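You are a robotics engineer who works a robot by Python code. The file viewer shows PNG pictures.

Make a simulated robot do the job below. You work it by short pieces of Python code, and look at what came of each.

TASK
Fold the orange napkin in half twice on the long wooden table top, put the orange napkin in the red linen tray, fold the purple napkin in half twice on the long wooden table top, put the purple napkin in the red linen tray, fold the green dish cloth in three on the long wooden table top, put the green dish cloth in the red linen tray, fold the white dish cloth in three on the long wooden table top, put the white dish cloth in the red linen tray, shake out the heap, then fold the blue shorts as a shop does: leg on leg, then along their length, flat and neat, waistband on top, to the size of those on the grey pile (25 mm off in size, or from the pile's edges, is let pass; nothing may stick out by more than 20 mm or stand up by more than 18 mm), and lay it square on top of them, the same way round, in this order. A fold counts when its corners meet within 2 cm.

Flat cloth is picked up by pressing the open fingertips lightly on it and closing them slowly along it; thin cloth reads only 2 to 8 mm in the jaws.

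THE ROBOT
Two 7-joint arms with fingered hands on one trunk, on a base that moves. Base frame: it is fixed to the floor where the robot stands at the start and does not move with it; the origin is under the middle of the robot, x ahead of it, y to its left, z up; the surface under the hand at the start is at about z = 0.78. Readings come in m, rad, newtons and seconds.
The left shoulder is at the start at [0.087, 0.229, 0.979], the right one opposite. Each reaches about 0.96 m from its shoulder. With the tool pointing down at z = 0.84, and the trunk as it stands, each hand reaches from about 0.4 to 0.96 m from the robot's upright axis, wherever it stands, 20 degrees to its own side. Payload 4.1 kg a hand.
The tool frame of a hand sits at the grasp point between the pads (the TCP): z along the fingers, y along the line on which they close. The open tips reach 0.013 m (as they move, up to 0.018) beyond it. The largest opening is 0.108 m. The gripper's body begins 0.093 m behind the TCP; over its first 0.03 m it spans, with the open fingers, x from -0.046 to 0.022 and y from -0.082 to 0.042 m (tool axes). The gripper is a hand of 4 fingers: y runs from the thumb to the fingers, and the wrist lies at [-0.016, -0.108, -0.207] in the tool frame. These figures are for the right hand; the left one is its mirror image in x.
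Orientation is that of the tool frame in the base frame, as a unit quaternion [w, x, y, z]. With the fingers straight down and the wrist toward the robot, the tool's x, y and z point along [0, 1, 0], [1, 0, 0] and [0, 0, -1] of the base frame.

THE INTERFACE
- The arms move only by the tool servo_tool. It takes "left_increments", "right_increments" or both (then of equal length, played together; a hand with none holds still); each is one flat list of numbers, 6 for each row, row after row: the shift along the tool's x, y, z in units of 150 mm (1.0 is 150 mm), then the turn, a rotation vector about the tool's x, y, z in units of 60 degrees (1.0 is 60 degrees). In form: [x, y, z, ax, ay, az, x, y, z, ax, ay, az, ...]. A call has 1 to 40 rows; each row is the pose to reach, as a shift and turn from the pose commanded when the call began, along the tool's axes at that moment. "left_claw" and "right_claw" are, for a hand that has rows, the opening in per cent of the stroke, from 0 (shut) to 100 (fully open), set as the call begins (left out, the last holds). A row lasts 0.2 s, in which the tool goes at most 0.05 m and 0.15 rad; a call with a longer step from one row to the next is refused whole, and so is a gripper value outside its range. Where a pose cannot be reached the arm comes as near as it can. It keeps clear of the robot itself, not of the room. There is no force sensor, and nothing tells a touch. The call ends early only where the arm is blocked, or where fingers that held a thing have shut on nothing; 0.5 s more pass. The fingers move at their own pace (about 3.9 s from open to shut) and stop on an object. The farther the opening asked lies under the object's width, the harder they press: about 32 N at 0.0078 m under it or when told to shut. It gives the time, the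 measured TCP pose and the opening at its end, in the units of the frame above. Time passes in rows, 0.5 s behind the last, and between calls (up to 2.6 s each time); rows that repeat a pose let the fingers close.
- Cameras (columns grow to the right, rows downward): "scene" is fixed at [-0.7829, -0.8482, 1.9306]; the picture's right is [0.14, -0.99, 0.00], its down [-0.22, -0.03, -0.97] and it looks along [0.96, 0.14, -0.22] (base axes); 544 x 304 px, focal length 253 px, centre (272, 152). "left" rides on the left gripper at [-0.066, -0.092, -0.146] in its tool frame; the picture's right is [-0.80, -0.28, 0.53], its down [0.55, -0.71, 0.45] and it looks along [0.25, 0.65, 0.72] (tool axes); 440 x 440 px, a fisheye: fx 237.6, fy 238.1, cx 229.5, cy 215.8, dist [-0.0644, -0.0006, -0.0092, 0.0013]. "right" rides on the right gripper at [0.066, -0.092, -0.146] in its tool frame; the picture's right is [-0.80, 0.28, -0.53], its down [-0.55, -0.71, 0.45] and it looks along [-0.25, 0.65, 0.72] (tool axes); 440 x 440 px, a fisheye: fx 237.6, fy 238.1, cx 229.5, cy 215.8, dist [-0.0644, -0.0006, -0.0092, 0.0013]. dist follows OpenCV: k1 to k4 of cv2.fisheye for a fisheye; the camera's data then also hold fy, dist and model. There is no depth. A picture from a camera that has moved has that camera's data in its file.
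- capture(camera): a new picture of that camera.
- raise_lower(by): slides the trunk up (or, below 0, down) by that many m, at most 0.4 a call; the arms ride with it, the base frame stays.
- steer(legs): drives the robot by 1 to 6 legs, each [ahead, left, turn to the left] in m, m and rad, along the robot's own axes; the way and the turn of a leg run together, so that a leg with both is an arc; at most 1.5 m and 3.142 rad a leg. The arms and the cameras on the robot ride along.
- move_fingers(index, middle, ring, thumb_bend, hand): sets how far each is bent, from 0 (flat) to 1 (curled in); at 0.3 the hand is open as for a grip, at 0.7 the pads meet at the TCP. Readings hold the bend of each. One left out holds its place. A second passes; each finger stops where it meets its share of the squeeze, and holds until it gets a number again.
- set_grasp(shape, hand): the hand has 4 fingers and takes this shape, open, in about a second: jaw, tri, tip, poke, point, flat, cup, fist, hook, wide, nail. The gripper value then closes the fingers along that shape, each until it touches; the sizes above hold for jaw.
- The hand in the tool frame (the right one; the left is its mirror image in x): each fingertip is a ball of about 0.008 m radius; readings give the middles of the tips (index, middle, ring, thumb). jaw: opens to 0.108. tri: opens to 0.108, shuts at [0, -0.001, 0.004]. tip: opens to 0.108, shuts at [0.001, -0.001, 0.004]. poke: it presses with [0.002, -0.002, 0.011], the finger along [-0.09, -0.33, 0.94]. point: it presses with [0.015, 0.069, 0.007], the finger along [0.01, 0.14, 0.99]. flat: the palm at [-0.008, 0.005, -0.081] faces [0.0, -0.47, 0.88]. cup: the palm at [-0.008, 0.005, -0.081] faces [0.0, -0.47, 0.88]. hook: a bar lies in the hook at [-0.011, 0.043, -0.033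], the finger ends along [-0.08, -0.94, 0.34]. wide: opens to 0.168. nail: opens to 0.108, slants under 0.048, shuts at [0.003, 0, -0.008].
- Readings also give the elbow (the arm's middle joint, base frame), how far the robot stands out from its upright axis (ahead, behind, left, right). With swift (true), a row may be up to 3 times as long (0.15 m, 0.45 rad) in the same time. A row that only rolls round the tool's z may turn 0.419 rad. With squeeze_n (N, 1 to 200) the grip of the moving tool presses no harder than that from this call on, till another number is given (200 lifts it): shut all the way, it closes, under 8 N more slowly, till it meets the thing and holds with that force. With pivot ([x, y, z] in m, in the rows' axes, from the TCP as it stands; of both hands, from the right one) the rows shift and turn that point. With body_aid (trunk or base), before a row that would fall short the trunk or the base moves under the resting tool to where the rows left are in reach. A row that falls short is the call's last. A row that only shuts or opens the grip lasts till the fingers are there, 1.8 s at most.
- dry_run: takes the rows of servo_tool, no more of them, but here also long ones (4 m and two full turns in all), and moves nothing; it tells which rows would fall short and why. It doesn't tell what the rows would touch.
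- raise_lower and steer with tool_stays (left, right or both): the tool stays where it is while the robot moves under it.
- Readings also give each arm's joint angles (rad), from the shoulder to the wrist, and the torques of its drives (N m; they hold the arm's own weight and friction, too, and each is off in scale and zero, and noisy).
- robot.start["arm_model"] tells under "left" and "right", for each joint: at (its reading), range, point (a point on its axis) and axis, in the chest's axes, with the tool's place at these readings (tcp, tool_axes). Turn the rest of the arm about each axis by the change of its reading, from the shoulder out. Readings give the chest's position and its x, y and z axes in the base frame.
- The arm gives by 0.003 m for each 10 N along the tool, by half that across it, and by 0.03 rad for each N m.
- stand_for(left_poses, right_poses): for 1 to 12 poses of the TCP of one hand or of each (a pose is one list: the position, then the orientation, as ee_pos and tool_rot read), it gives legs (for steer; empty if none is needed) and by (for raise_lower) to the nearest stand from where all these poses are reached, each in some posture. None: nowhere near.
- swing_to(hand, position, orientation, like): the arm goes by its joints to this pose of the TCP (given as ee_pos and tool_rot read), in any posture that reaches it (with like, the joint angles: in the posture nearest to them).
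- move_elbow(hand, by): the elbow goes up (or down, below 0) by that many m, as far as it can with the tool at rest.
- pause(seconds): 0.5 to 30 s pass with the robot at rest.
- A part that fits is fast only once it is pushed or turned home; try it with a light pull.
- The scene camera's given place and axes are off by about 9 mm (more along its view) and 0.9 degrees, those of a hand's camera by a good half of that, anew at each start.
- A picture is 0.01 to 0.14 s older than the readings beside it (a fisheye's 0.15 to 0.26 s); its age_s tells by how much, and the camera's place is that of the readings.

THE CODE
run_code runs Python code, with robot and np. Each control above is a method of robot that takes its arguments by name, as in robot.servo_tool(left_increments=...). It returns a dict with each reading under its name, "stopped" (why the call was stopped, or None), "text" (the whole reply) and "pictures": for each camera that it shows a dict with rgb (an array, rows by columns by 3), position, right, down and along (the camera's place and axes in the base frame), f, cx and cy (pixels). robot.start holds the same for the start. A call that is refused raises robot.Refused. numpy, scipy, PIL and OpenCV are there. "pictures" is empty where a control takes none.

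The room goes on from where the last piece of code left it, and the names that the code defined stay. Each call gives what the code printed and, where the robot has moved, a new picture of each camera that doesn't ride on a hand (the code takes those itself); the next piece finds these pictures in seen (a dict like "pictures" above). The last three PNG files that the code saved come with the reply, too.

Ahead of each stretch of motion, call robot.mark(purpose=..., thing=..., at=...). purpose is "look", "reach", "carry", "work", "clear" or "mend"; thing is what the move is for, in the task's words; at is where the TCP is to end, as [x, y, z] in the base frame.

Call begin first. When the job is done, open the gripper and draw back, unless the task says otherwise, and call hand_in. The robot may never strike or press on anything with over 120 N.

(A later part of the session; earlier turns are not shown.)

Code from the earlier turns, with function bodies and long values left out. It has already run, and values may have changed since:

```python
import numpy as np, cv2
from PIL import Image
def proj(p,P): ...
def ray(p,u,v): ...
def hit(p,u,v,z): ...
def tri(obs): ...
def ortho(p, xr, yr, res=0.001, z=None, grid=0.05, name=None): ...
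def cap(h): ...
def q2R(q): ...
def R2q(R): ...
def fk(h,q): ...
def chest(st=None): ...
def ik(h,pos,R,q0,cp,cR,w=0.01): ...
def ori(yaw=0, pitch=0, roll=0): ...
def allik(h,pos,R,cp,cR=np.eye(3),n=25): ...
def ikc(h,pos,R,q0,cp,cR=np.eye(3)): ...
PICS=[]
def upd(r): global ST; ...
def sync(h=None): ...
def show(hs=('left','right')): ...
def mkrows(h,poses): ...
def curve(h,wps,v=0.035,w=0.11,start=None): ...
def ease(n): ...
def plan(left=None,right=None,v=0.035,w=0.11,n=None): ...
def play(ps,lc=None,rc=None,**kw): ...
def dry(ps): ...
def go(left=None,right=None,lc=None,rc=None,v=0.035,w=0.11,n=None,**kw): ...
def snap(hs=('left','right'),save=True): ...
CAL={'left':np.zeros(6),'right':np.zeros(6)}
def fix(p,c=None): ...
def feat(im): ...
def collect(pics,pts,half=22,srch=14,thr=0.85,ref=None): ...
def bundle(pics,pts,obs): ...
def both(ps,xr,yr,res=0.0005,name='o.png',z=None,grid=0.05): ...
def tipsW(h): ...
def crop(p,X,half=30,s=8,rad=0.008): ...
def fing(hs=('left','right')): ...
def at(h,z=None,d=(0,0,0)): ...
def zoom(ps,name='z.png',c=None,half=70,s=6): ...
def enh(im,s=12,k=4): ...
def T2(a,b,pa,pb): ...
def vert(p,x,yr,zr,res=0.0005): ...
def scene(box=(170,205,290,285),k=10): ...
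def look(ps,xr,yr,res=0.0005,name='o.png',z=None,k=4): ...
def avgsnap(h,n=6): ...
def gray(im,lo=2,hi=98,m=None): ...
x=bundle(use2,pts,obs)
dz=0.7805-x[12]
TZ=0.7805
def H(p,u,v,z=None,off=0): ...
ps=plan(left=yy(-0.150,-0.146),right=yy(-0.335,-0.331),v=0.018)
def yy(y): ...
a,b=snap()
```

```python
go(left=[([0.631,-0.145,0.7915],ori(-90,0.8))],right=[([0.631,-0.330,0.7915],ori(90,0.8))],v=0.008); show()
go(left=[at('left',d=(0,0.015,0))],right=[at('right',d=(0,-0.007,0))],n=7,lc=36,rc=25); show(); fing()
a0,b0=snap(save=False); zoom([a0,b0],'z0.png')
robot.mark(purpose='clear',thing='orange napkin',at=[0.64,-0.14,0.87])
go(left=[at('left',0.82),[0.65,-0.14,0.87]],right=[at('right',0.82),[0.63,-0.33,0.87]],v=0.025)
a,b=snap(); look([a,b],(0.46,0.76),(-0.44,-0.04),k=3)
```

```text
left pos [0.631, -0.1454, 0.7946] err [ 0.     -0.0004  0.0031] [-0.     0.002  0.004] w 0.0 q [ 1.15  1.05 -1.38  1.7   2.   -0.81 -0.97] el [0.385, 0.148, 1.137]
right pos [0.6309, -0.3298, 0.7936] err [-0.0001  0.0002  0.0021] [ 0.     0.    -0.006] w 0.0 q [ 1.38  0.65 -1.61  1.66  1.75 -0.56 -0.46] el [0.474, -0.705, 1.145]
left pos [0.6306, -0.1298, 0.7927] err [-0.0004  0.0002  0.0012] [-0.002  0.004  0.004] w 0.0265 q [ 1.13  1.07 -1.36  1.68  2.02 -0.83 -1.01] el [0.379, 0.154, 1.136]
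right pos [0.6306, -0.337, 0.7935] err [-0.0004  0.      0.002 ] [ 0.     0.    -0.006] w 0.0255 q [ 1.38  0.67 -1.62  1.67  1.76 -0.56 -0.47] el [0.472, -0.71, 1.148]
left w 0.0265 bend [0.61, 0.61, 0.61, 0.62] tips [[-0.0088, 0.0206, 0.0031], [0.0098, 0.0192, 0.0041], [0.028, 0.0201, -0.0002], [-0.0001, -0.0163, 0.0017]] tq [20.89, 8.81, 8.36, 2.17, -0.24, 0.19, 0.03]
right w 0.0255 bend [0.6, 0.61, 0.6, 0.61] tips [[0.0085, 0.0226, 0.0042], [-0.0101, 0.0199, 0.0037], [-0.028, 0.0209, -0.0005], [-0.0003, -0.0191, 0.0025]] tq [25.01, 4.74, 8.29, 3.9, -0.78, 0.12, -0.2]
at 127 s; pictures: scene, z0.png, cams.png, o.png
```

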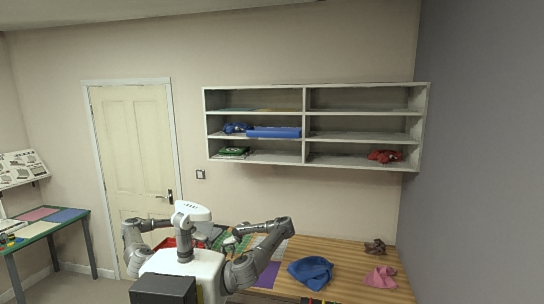

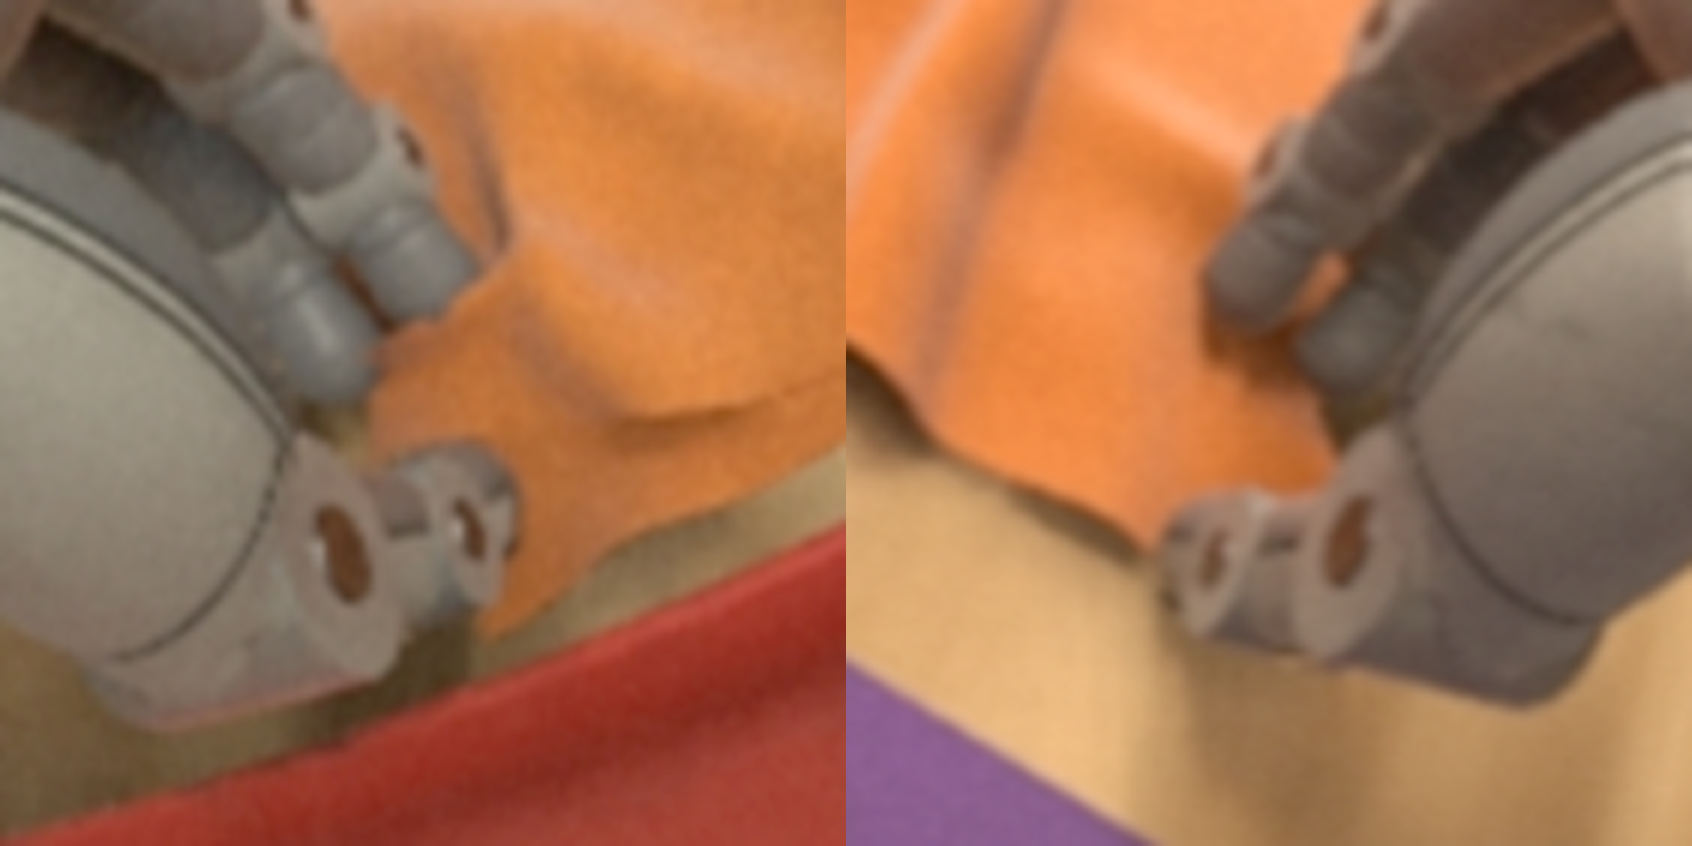

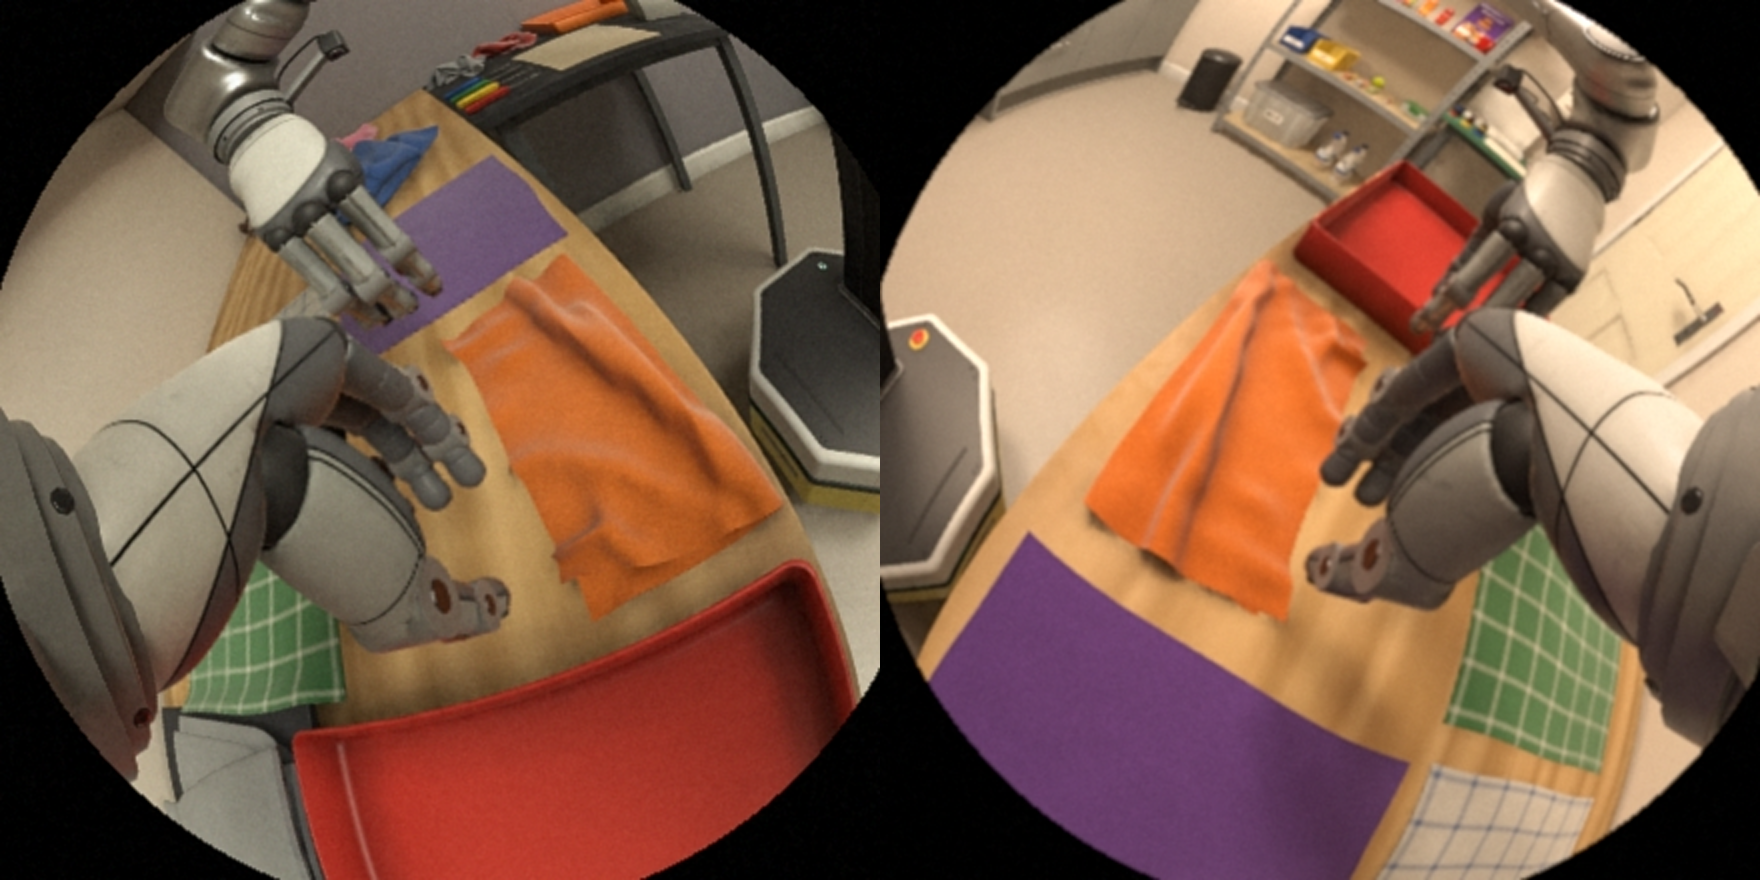

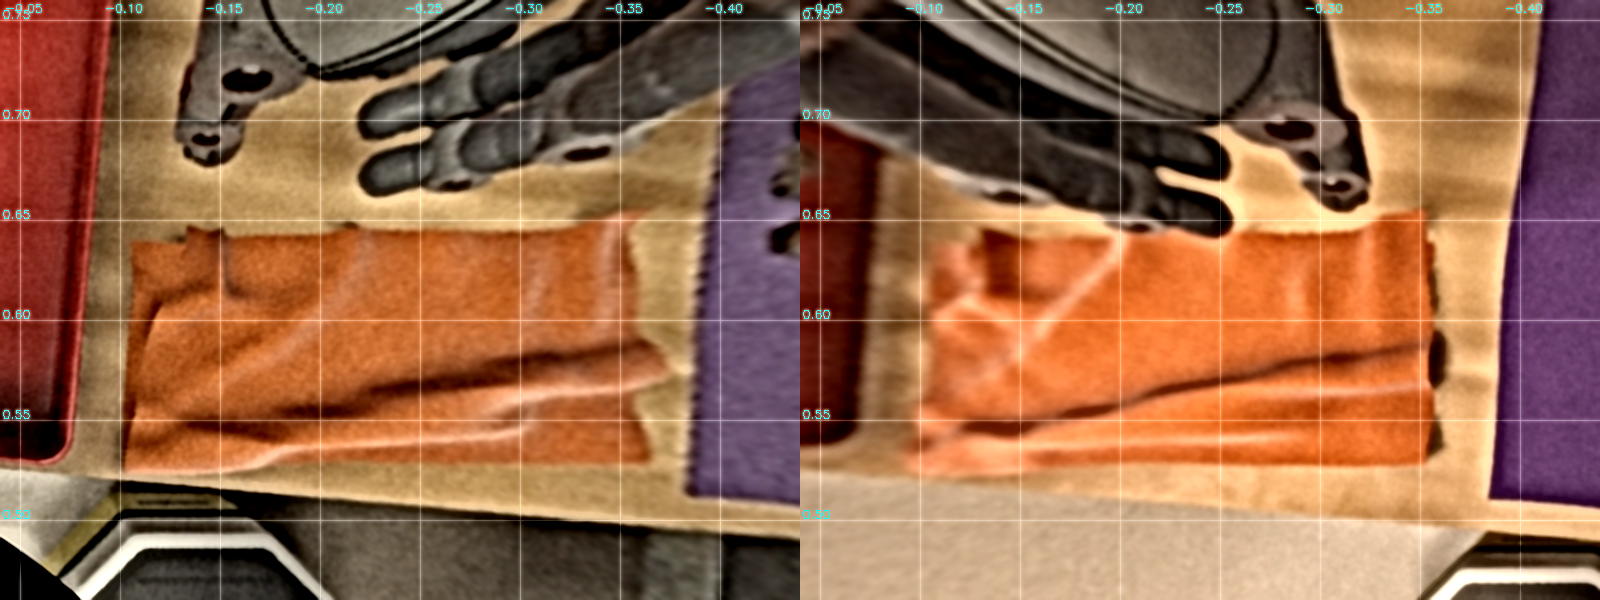

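```python
print('tray rim corners'); 
# near right rim corner, far right rim corner from the two hanging-napkin pictures
pa,pb=PICS[-12],PICS[-11]; print(pa['tcp'],pb['tcp'])
for i,p in enumerate(PICS): 
    if p['tcp'][2]>1.05 and i>6: print(i,p['hand'],p['tcp'])
pa,pb=[p for p in PICS[6:] if p['tcp'][2]>1.05][-2:]
T2(pa,pb,(835,567),(1172,300)); 
T2(a,b,(808,563),(1297,240))
T2(PICS[0],PICS[1],(622,640),(880+47,238)); T2(PICS[0],PICS[1],(535,412),(880+235,138))
a2,b2=avgsnap('left'),avgsnap('right')
zoom([a2],'z1.png',c=[0.63,-0.135,0.785],half=45,s=10); zoom([b2],'z2.png',c=[0.62,-0.345,0.785],half=45,s=10)
Image.fromarray(np.hstack([np.array(Image.open(n)) for n in ['z1.png','z2.png']])).save('z.png')
```

```text
tray rim corners
[ 0.5855 -0.1533  0.9255] [ 0.5848 -0.3385  0.9248]
62 left [ 0.7216 -0.1517  1.0698]
63 right [ 0.7197 -0.3394  1.0702]
[ 0.543 -0.069  0.835] 0.0009
[ 0.535 -0.066  0.798] 0.0019
[ 0.538 -0.075  0.826] 0.0026
[ 0.827 -0.102  0.826] 0.0014
at 127 s; pictures: z1.png, z2.png, z.png
```

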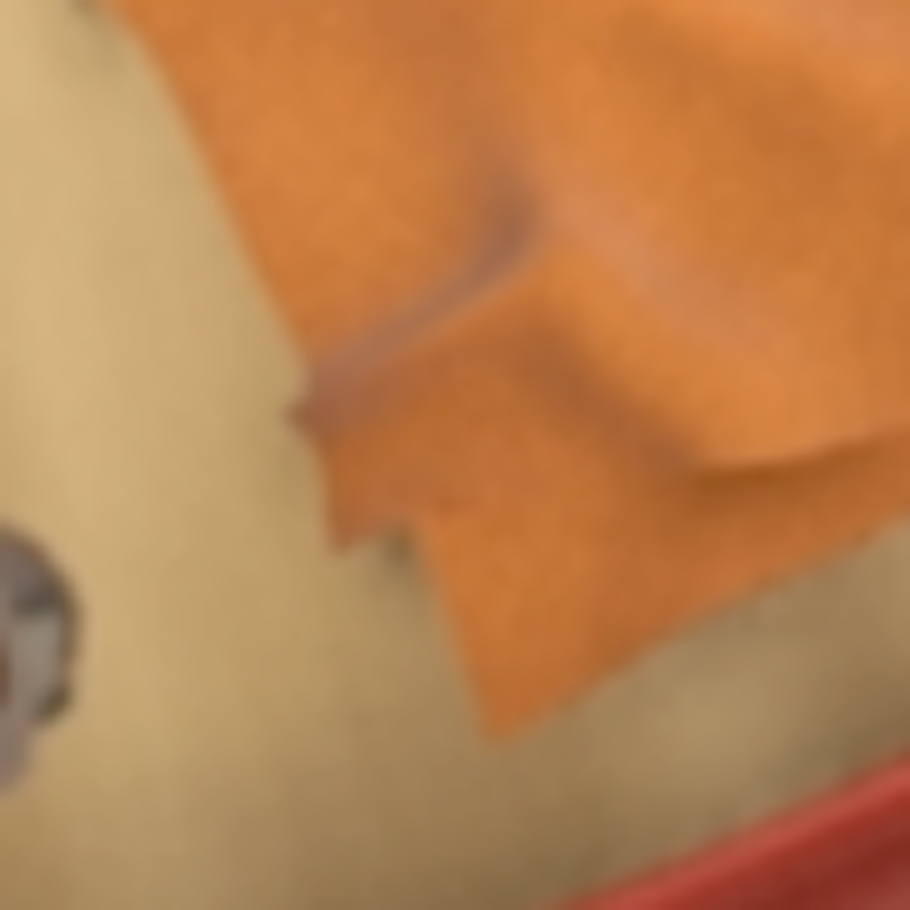

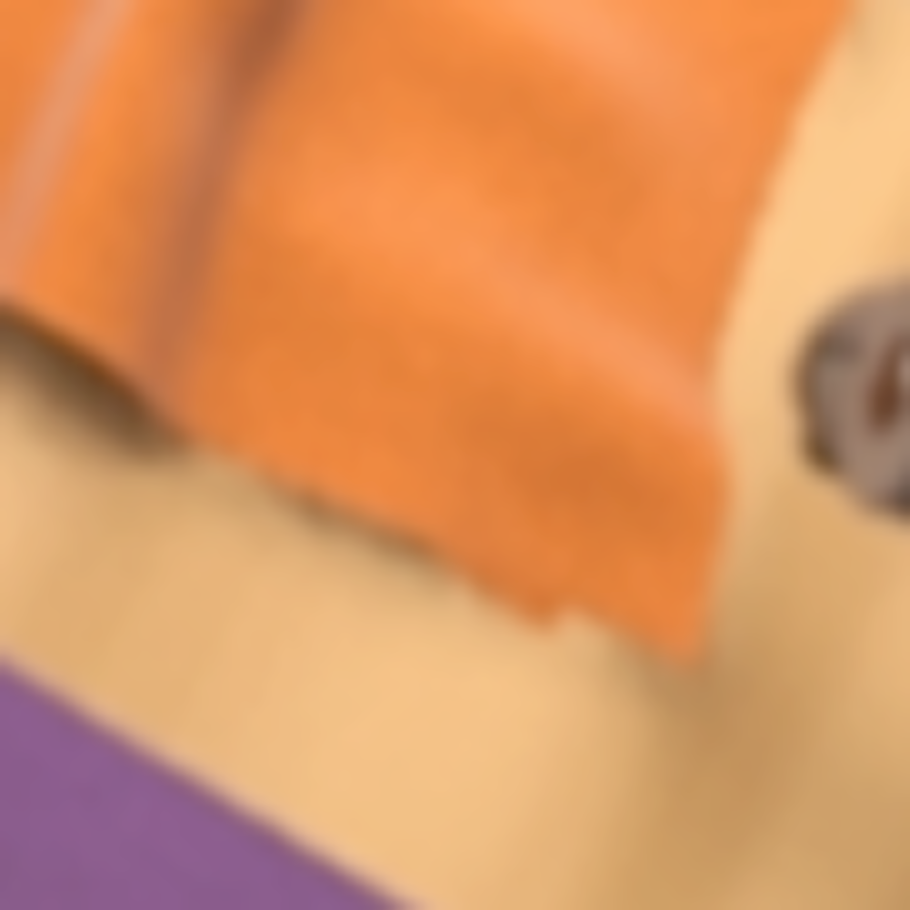

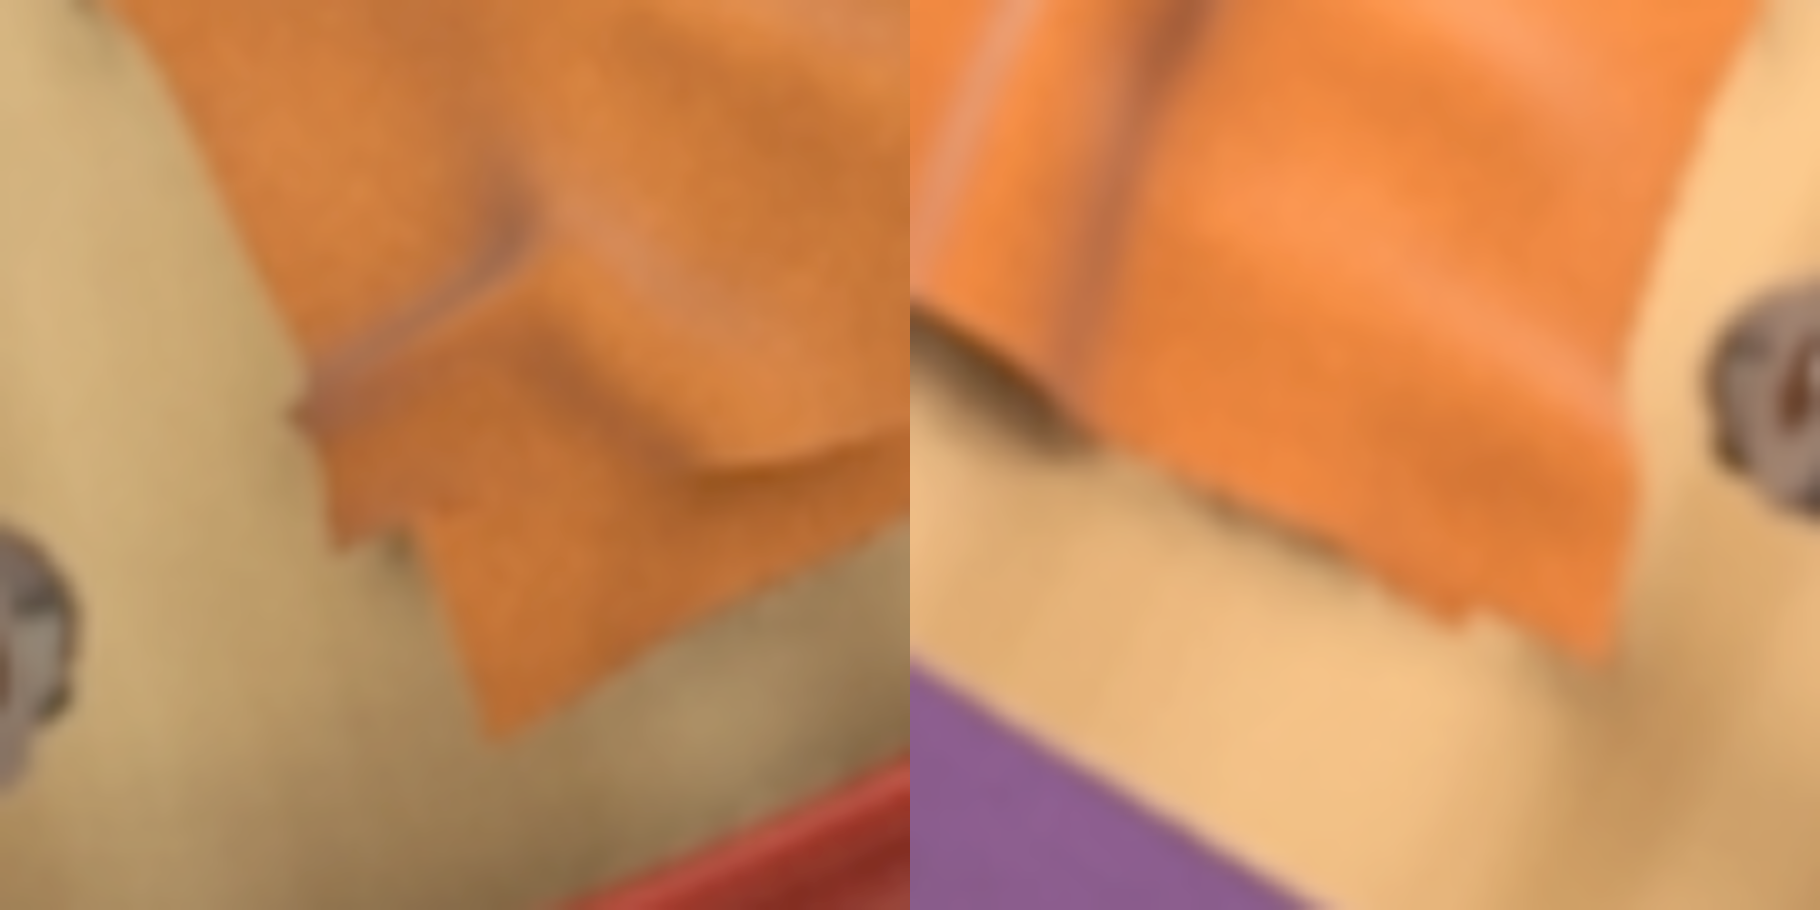

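```python
robot.mark(purpose='mend',thing='orange napkin',at=[0.644,-0.347,0.792])
Rr=ori(90,-4,-6); Rl=ori(-90,-8,0)
go(left=[([0.630,-0.135,0.825],Rl)],right=[([0.656,-0.349,0.815],Rr),[0.656,-0.349,0.7925]],v=0.014,lc=0,rc=0,squeeze_n=10); show(); fing()
go(right=[at('right',d=(-0.014,0,0))],v=0.006); show(['right'])
go(right=[at('right',0.812),([0.625,-0.31,0.812],ori(90)),[0.622,-0.30,0.790]],left=[[0.630,-0.134,0.805],[0.630,-0.134,0.7925]],v=0.015); show()
a0,b0=snap(save=False)
go(left=[at('left',d=(-0.003,0.027,0))],v=0.006); show()
a1,b1=snap(save=False)
go(left=[at('left',0.82),([0.63,-0.135,0.865],ori(-90))],right=[at('right',0.82),[0.61,-0.31,0.865]],v=0.022,lc=38,rc=38)
a,b=snap(); look([a,b],(0.46,0.76),(-0.44,-0.04),k=3); zoom([a0,a1])
```

```text
left pos [0.629, -0.1344, 0.825] err [-0.001   0.0006  0.    ] [-0.002  0.008  0.005] w 0.0 q [ 1.26  1.07 -1.46  1.78  1.87 -0.86 -0.78] el [0.393, 0.143, 1.174]
right pos [0.656, -0.3485, 0.7945] err [0.     0.0005 0.002 ] [ 0.004  0.    -0.003] w 0.0 q [ 1.42  0.65 -1.69  1.66  1.61 -0.54 -0.38] el [0.476, -0.701, 1.163]
left w 0.0 bend [0.7, 0.71, 0.71, 0.71] tips [[-0.0084, 0.0067, 0.0036], [0.0106, 0.0039, 0.0041], [0.0268, 0.0037, 0.0007], [-0.0014, -0.0078, 0.0029]] tq [23.3, 7.58, 10.3, 0.95, -0.34, 0.42, 0.04]
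right w 0.0 bend [0.7, 0.71, 0.72, 0.7] tips [[0.0088, 0.003, 0.0042], [-0.0098, 0.0034, 0.0024], [-0.0282, 0.0004, 0.0], [0.0009, -0.0055, 0.0027]] tq [25.04, 5.05, 9.38, 3.43, -1.2, 0.21, -0.27]
right pos [0.6424, -0.348, 0.7943] err [0.0004 0.001  0.0018] [ 0.006  0.    -0.003] w 0.0 q [ 1.42  0.67 -1.71  1.72  1.54 -0.52 -0.3 ] el [0.474, -0.708, 1.165]
left pos [0.6288, -0.1342, 0.7937] err [-0.0012 -0.0002  0.0012] [-0.002  0.008  0.005] w 0.0 q [ 1.22  1.04 -1.47  1.74  1.84 -0.84 -0.8 ] el [0.395, 0.1389, 1.155]
right pos [0.6221, -0.3, 0.7933] err [0.0001 0.     0.0033] [0.008 0.002 0.   ] w 0.0 q [ 1.4   0.59 -1.64  1.66  1.7  -0.55 -0.38] el [0.48, -0.682, 1.147]
left pos [0.6261, -0.1077, 0.7942] err [-0.0009 -0.0007  0.0017] [-0.004  0.01   0.007] w 0.0 q [ 1.19  1.08 -1.45  1.74  1.87 -0.86 -0.87] el [0.383, 0.152, 1.155]
right pos [0.6218, -0.2992, 0.7934] err [-0.0002  0.0008  0.0034] [0.008 0.004 0.   ] w 0.0 q [ 1.4   0.59 -1.64  1.65  1.7  -0.55 -0.38] el [0.48, -0.681, 1.146]
at 137 s; pictures: scene, cams.png, o.png, z.png
```

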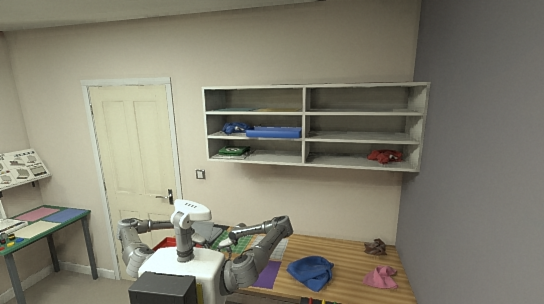

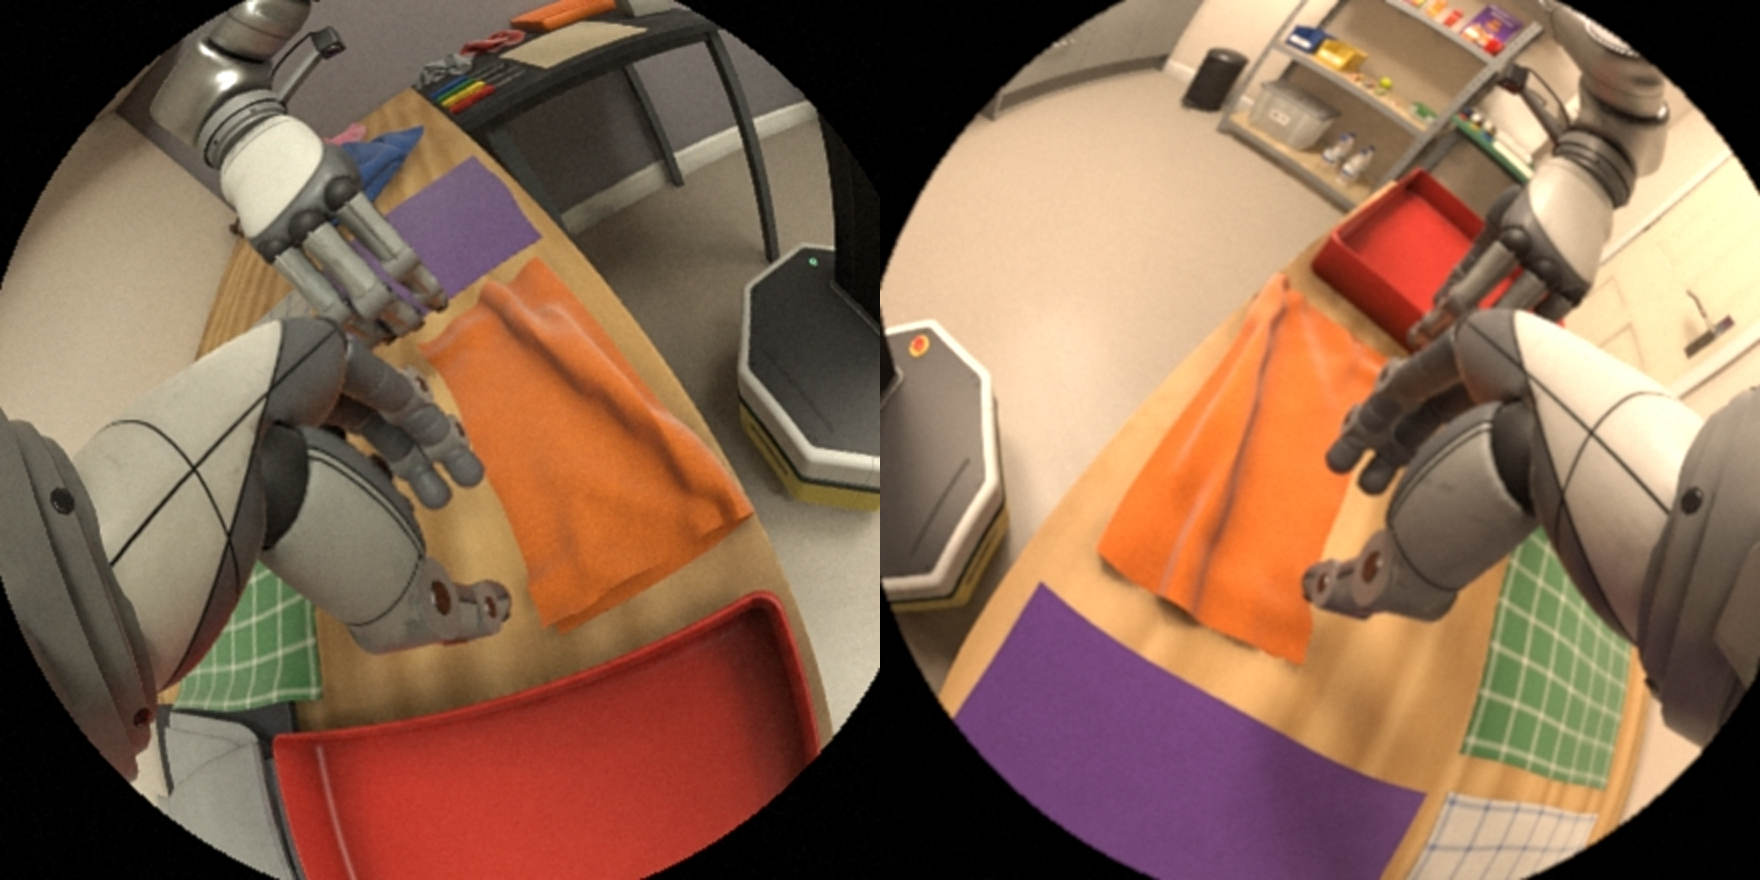

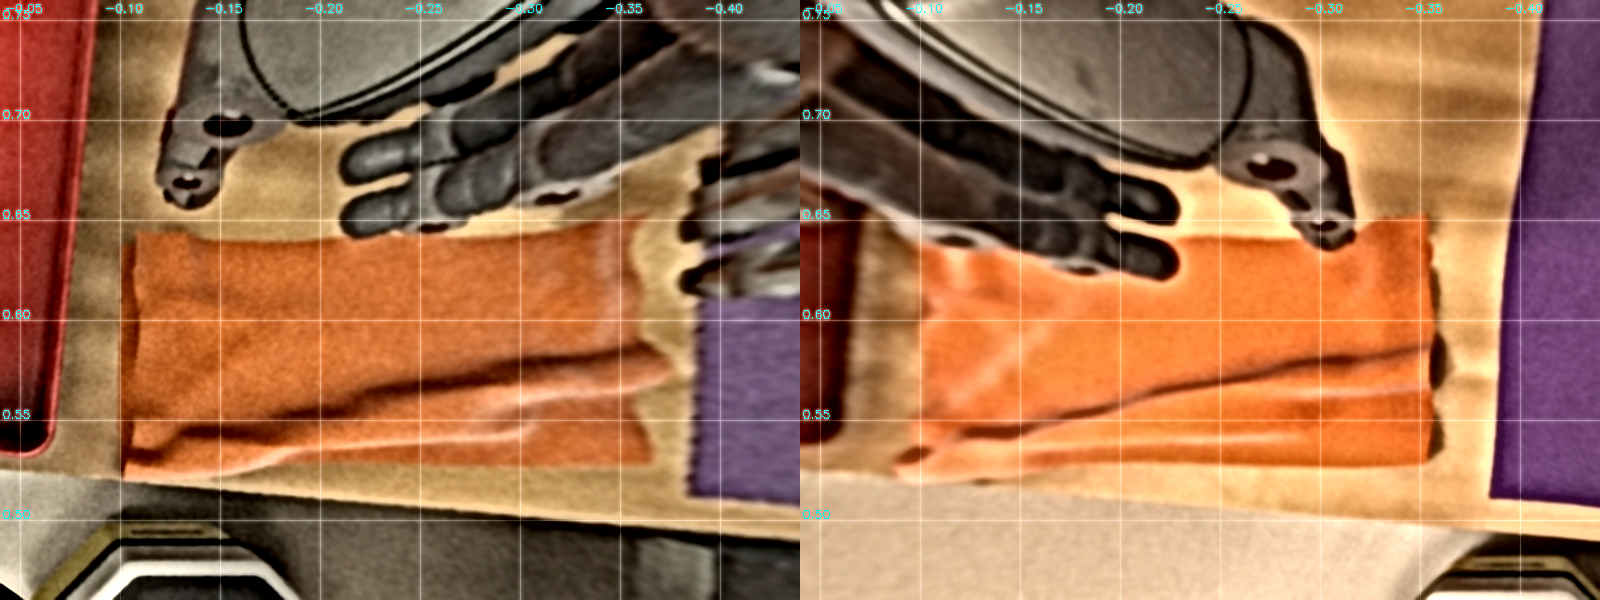

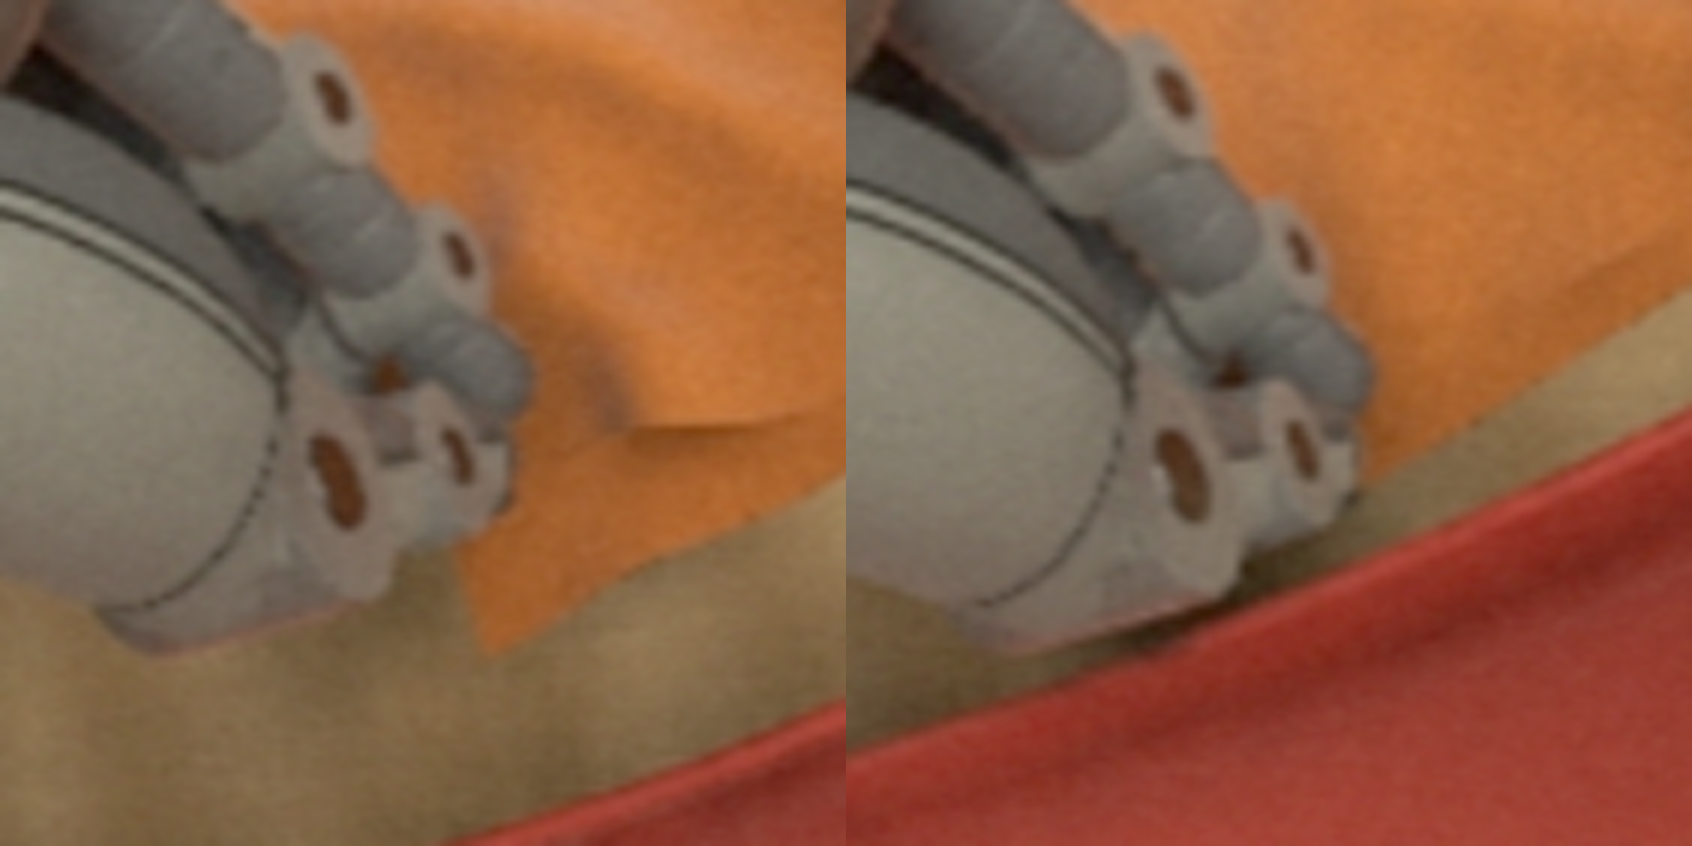

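```python
go(right=[([0.606,-0.316,0.82],ori(90,1)),[0.602,-0.316,0.797]],left=[([0.66,-0.15,0.865],ori(-90))],v=0.018)
go(right=[[0.568,-0.316,0.797]],v=0.008); show(['right'])
a,b=snap(); look([a,b],(0.46,0.76),(-0.44,-0.04),k=3)
```

```text
right pos [0.568, -0.3161, 0.797] err [ 0.     -0.0001  0.    ] [ 0.003 -0.     0.   ] w 0.0391 q [ 1.39  0.69 -1.71  1.89  1.42 -0.46 -0.09] el [0.47, -0.718, 1.156]
at 140 s; pictures: scene, cams.png, o.png
```

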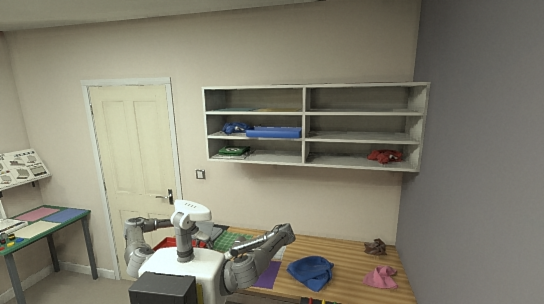

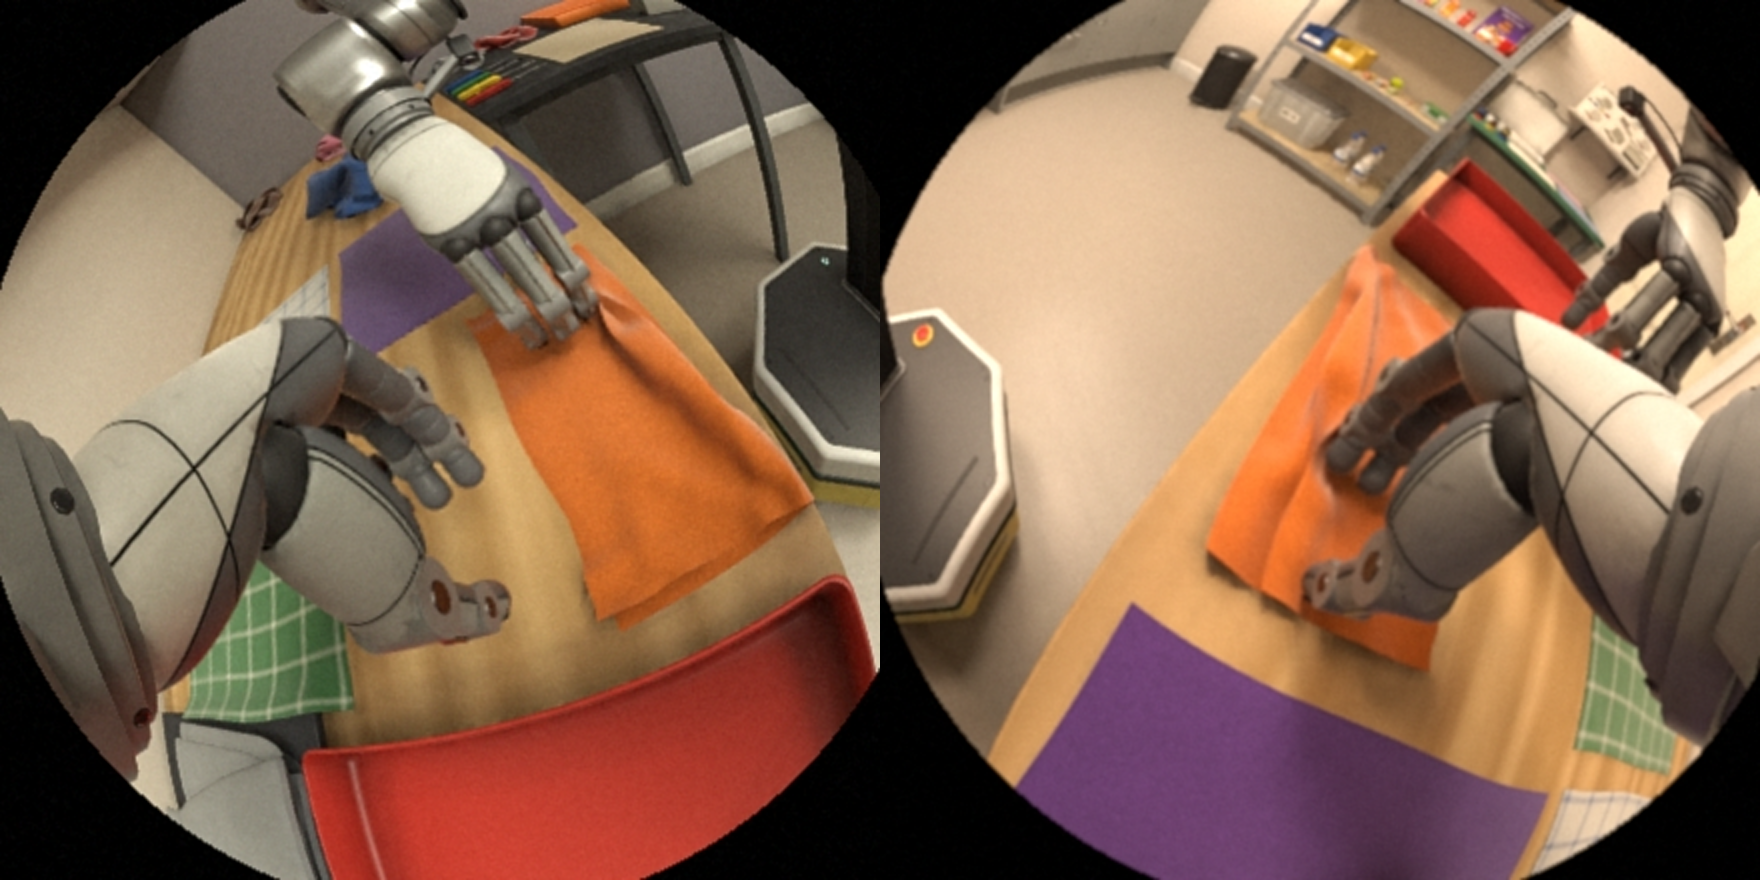

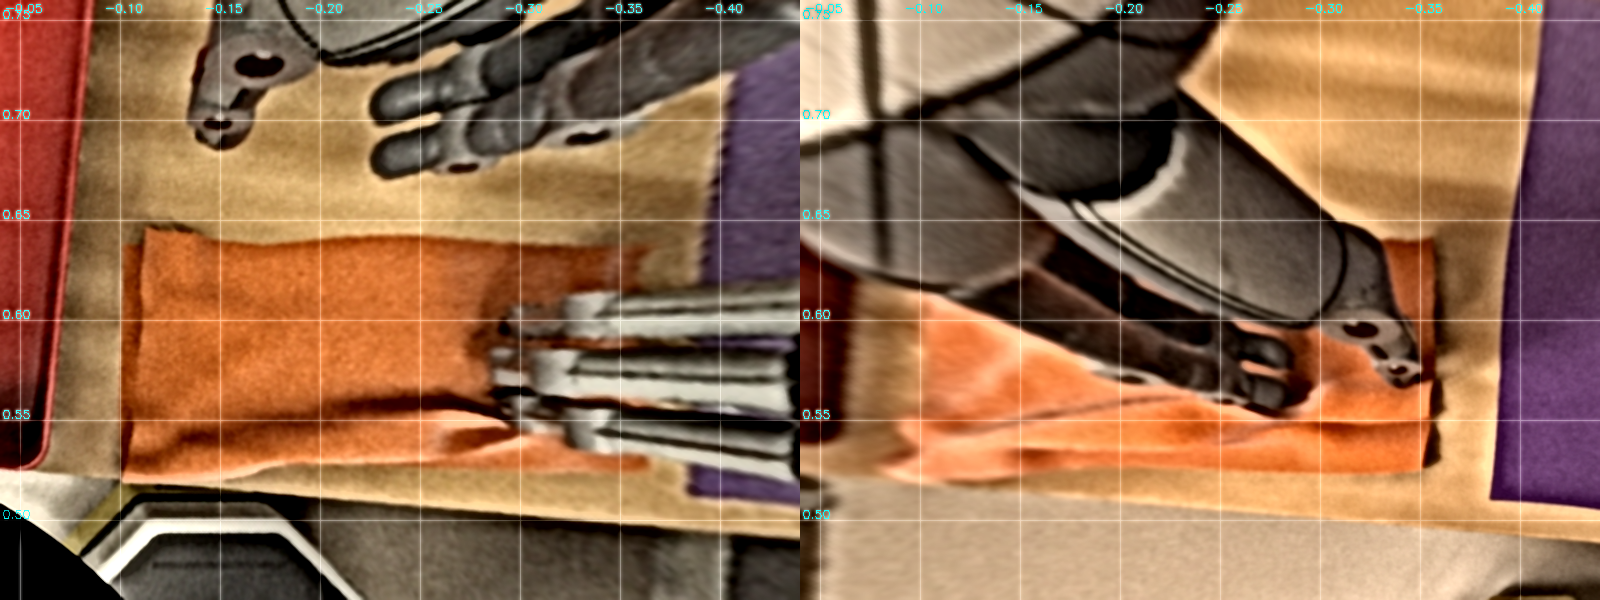

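```python
robot.mark(purpose='reach',thing='orange napkin',at=[0.54,-0.23,0.792])
go(right=[at('right',0.825),[0.56,-0.31,0.86]],v=0.022)
a,b=snap(); a2,b2=avgsnap('left'),avgsnap('right'); look([a2,b2],(0.46,0.76),(-0.44,-0.04),k=4)
zoom([a2],'z1.png',c=[0.63,-0.115,0.785],half=45,s=9); zoom([b2],'z2.png',c=[0.60,-0.345,0.785],half=45,s=9)
Image.fromarray(np.hstack([np.array(Image.open(n)) for n in ['z1.png','z2.png']])).save('z.png')
import os; os.remove('z1.png'); os.remove('z2.png')
```

```text
at 142 s; pictures: scene, cams.png, o.png, z.png
```

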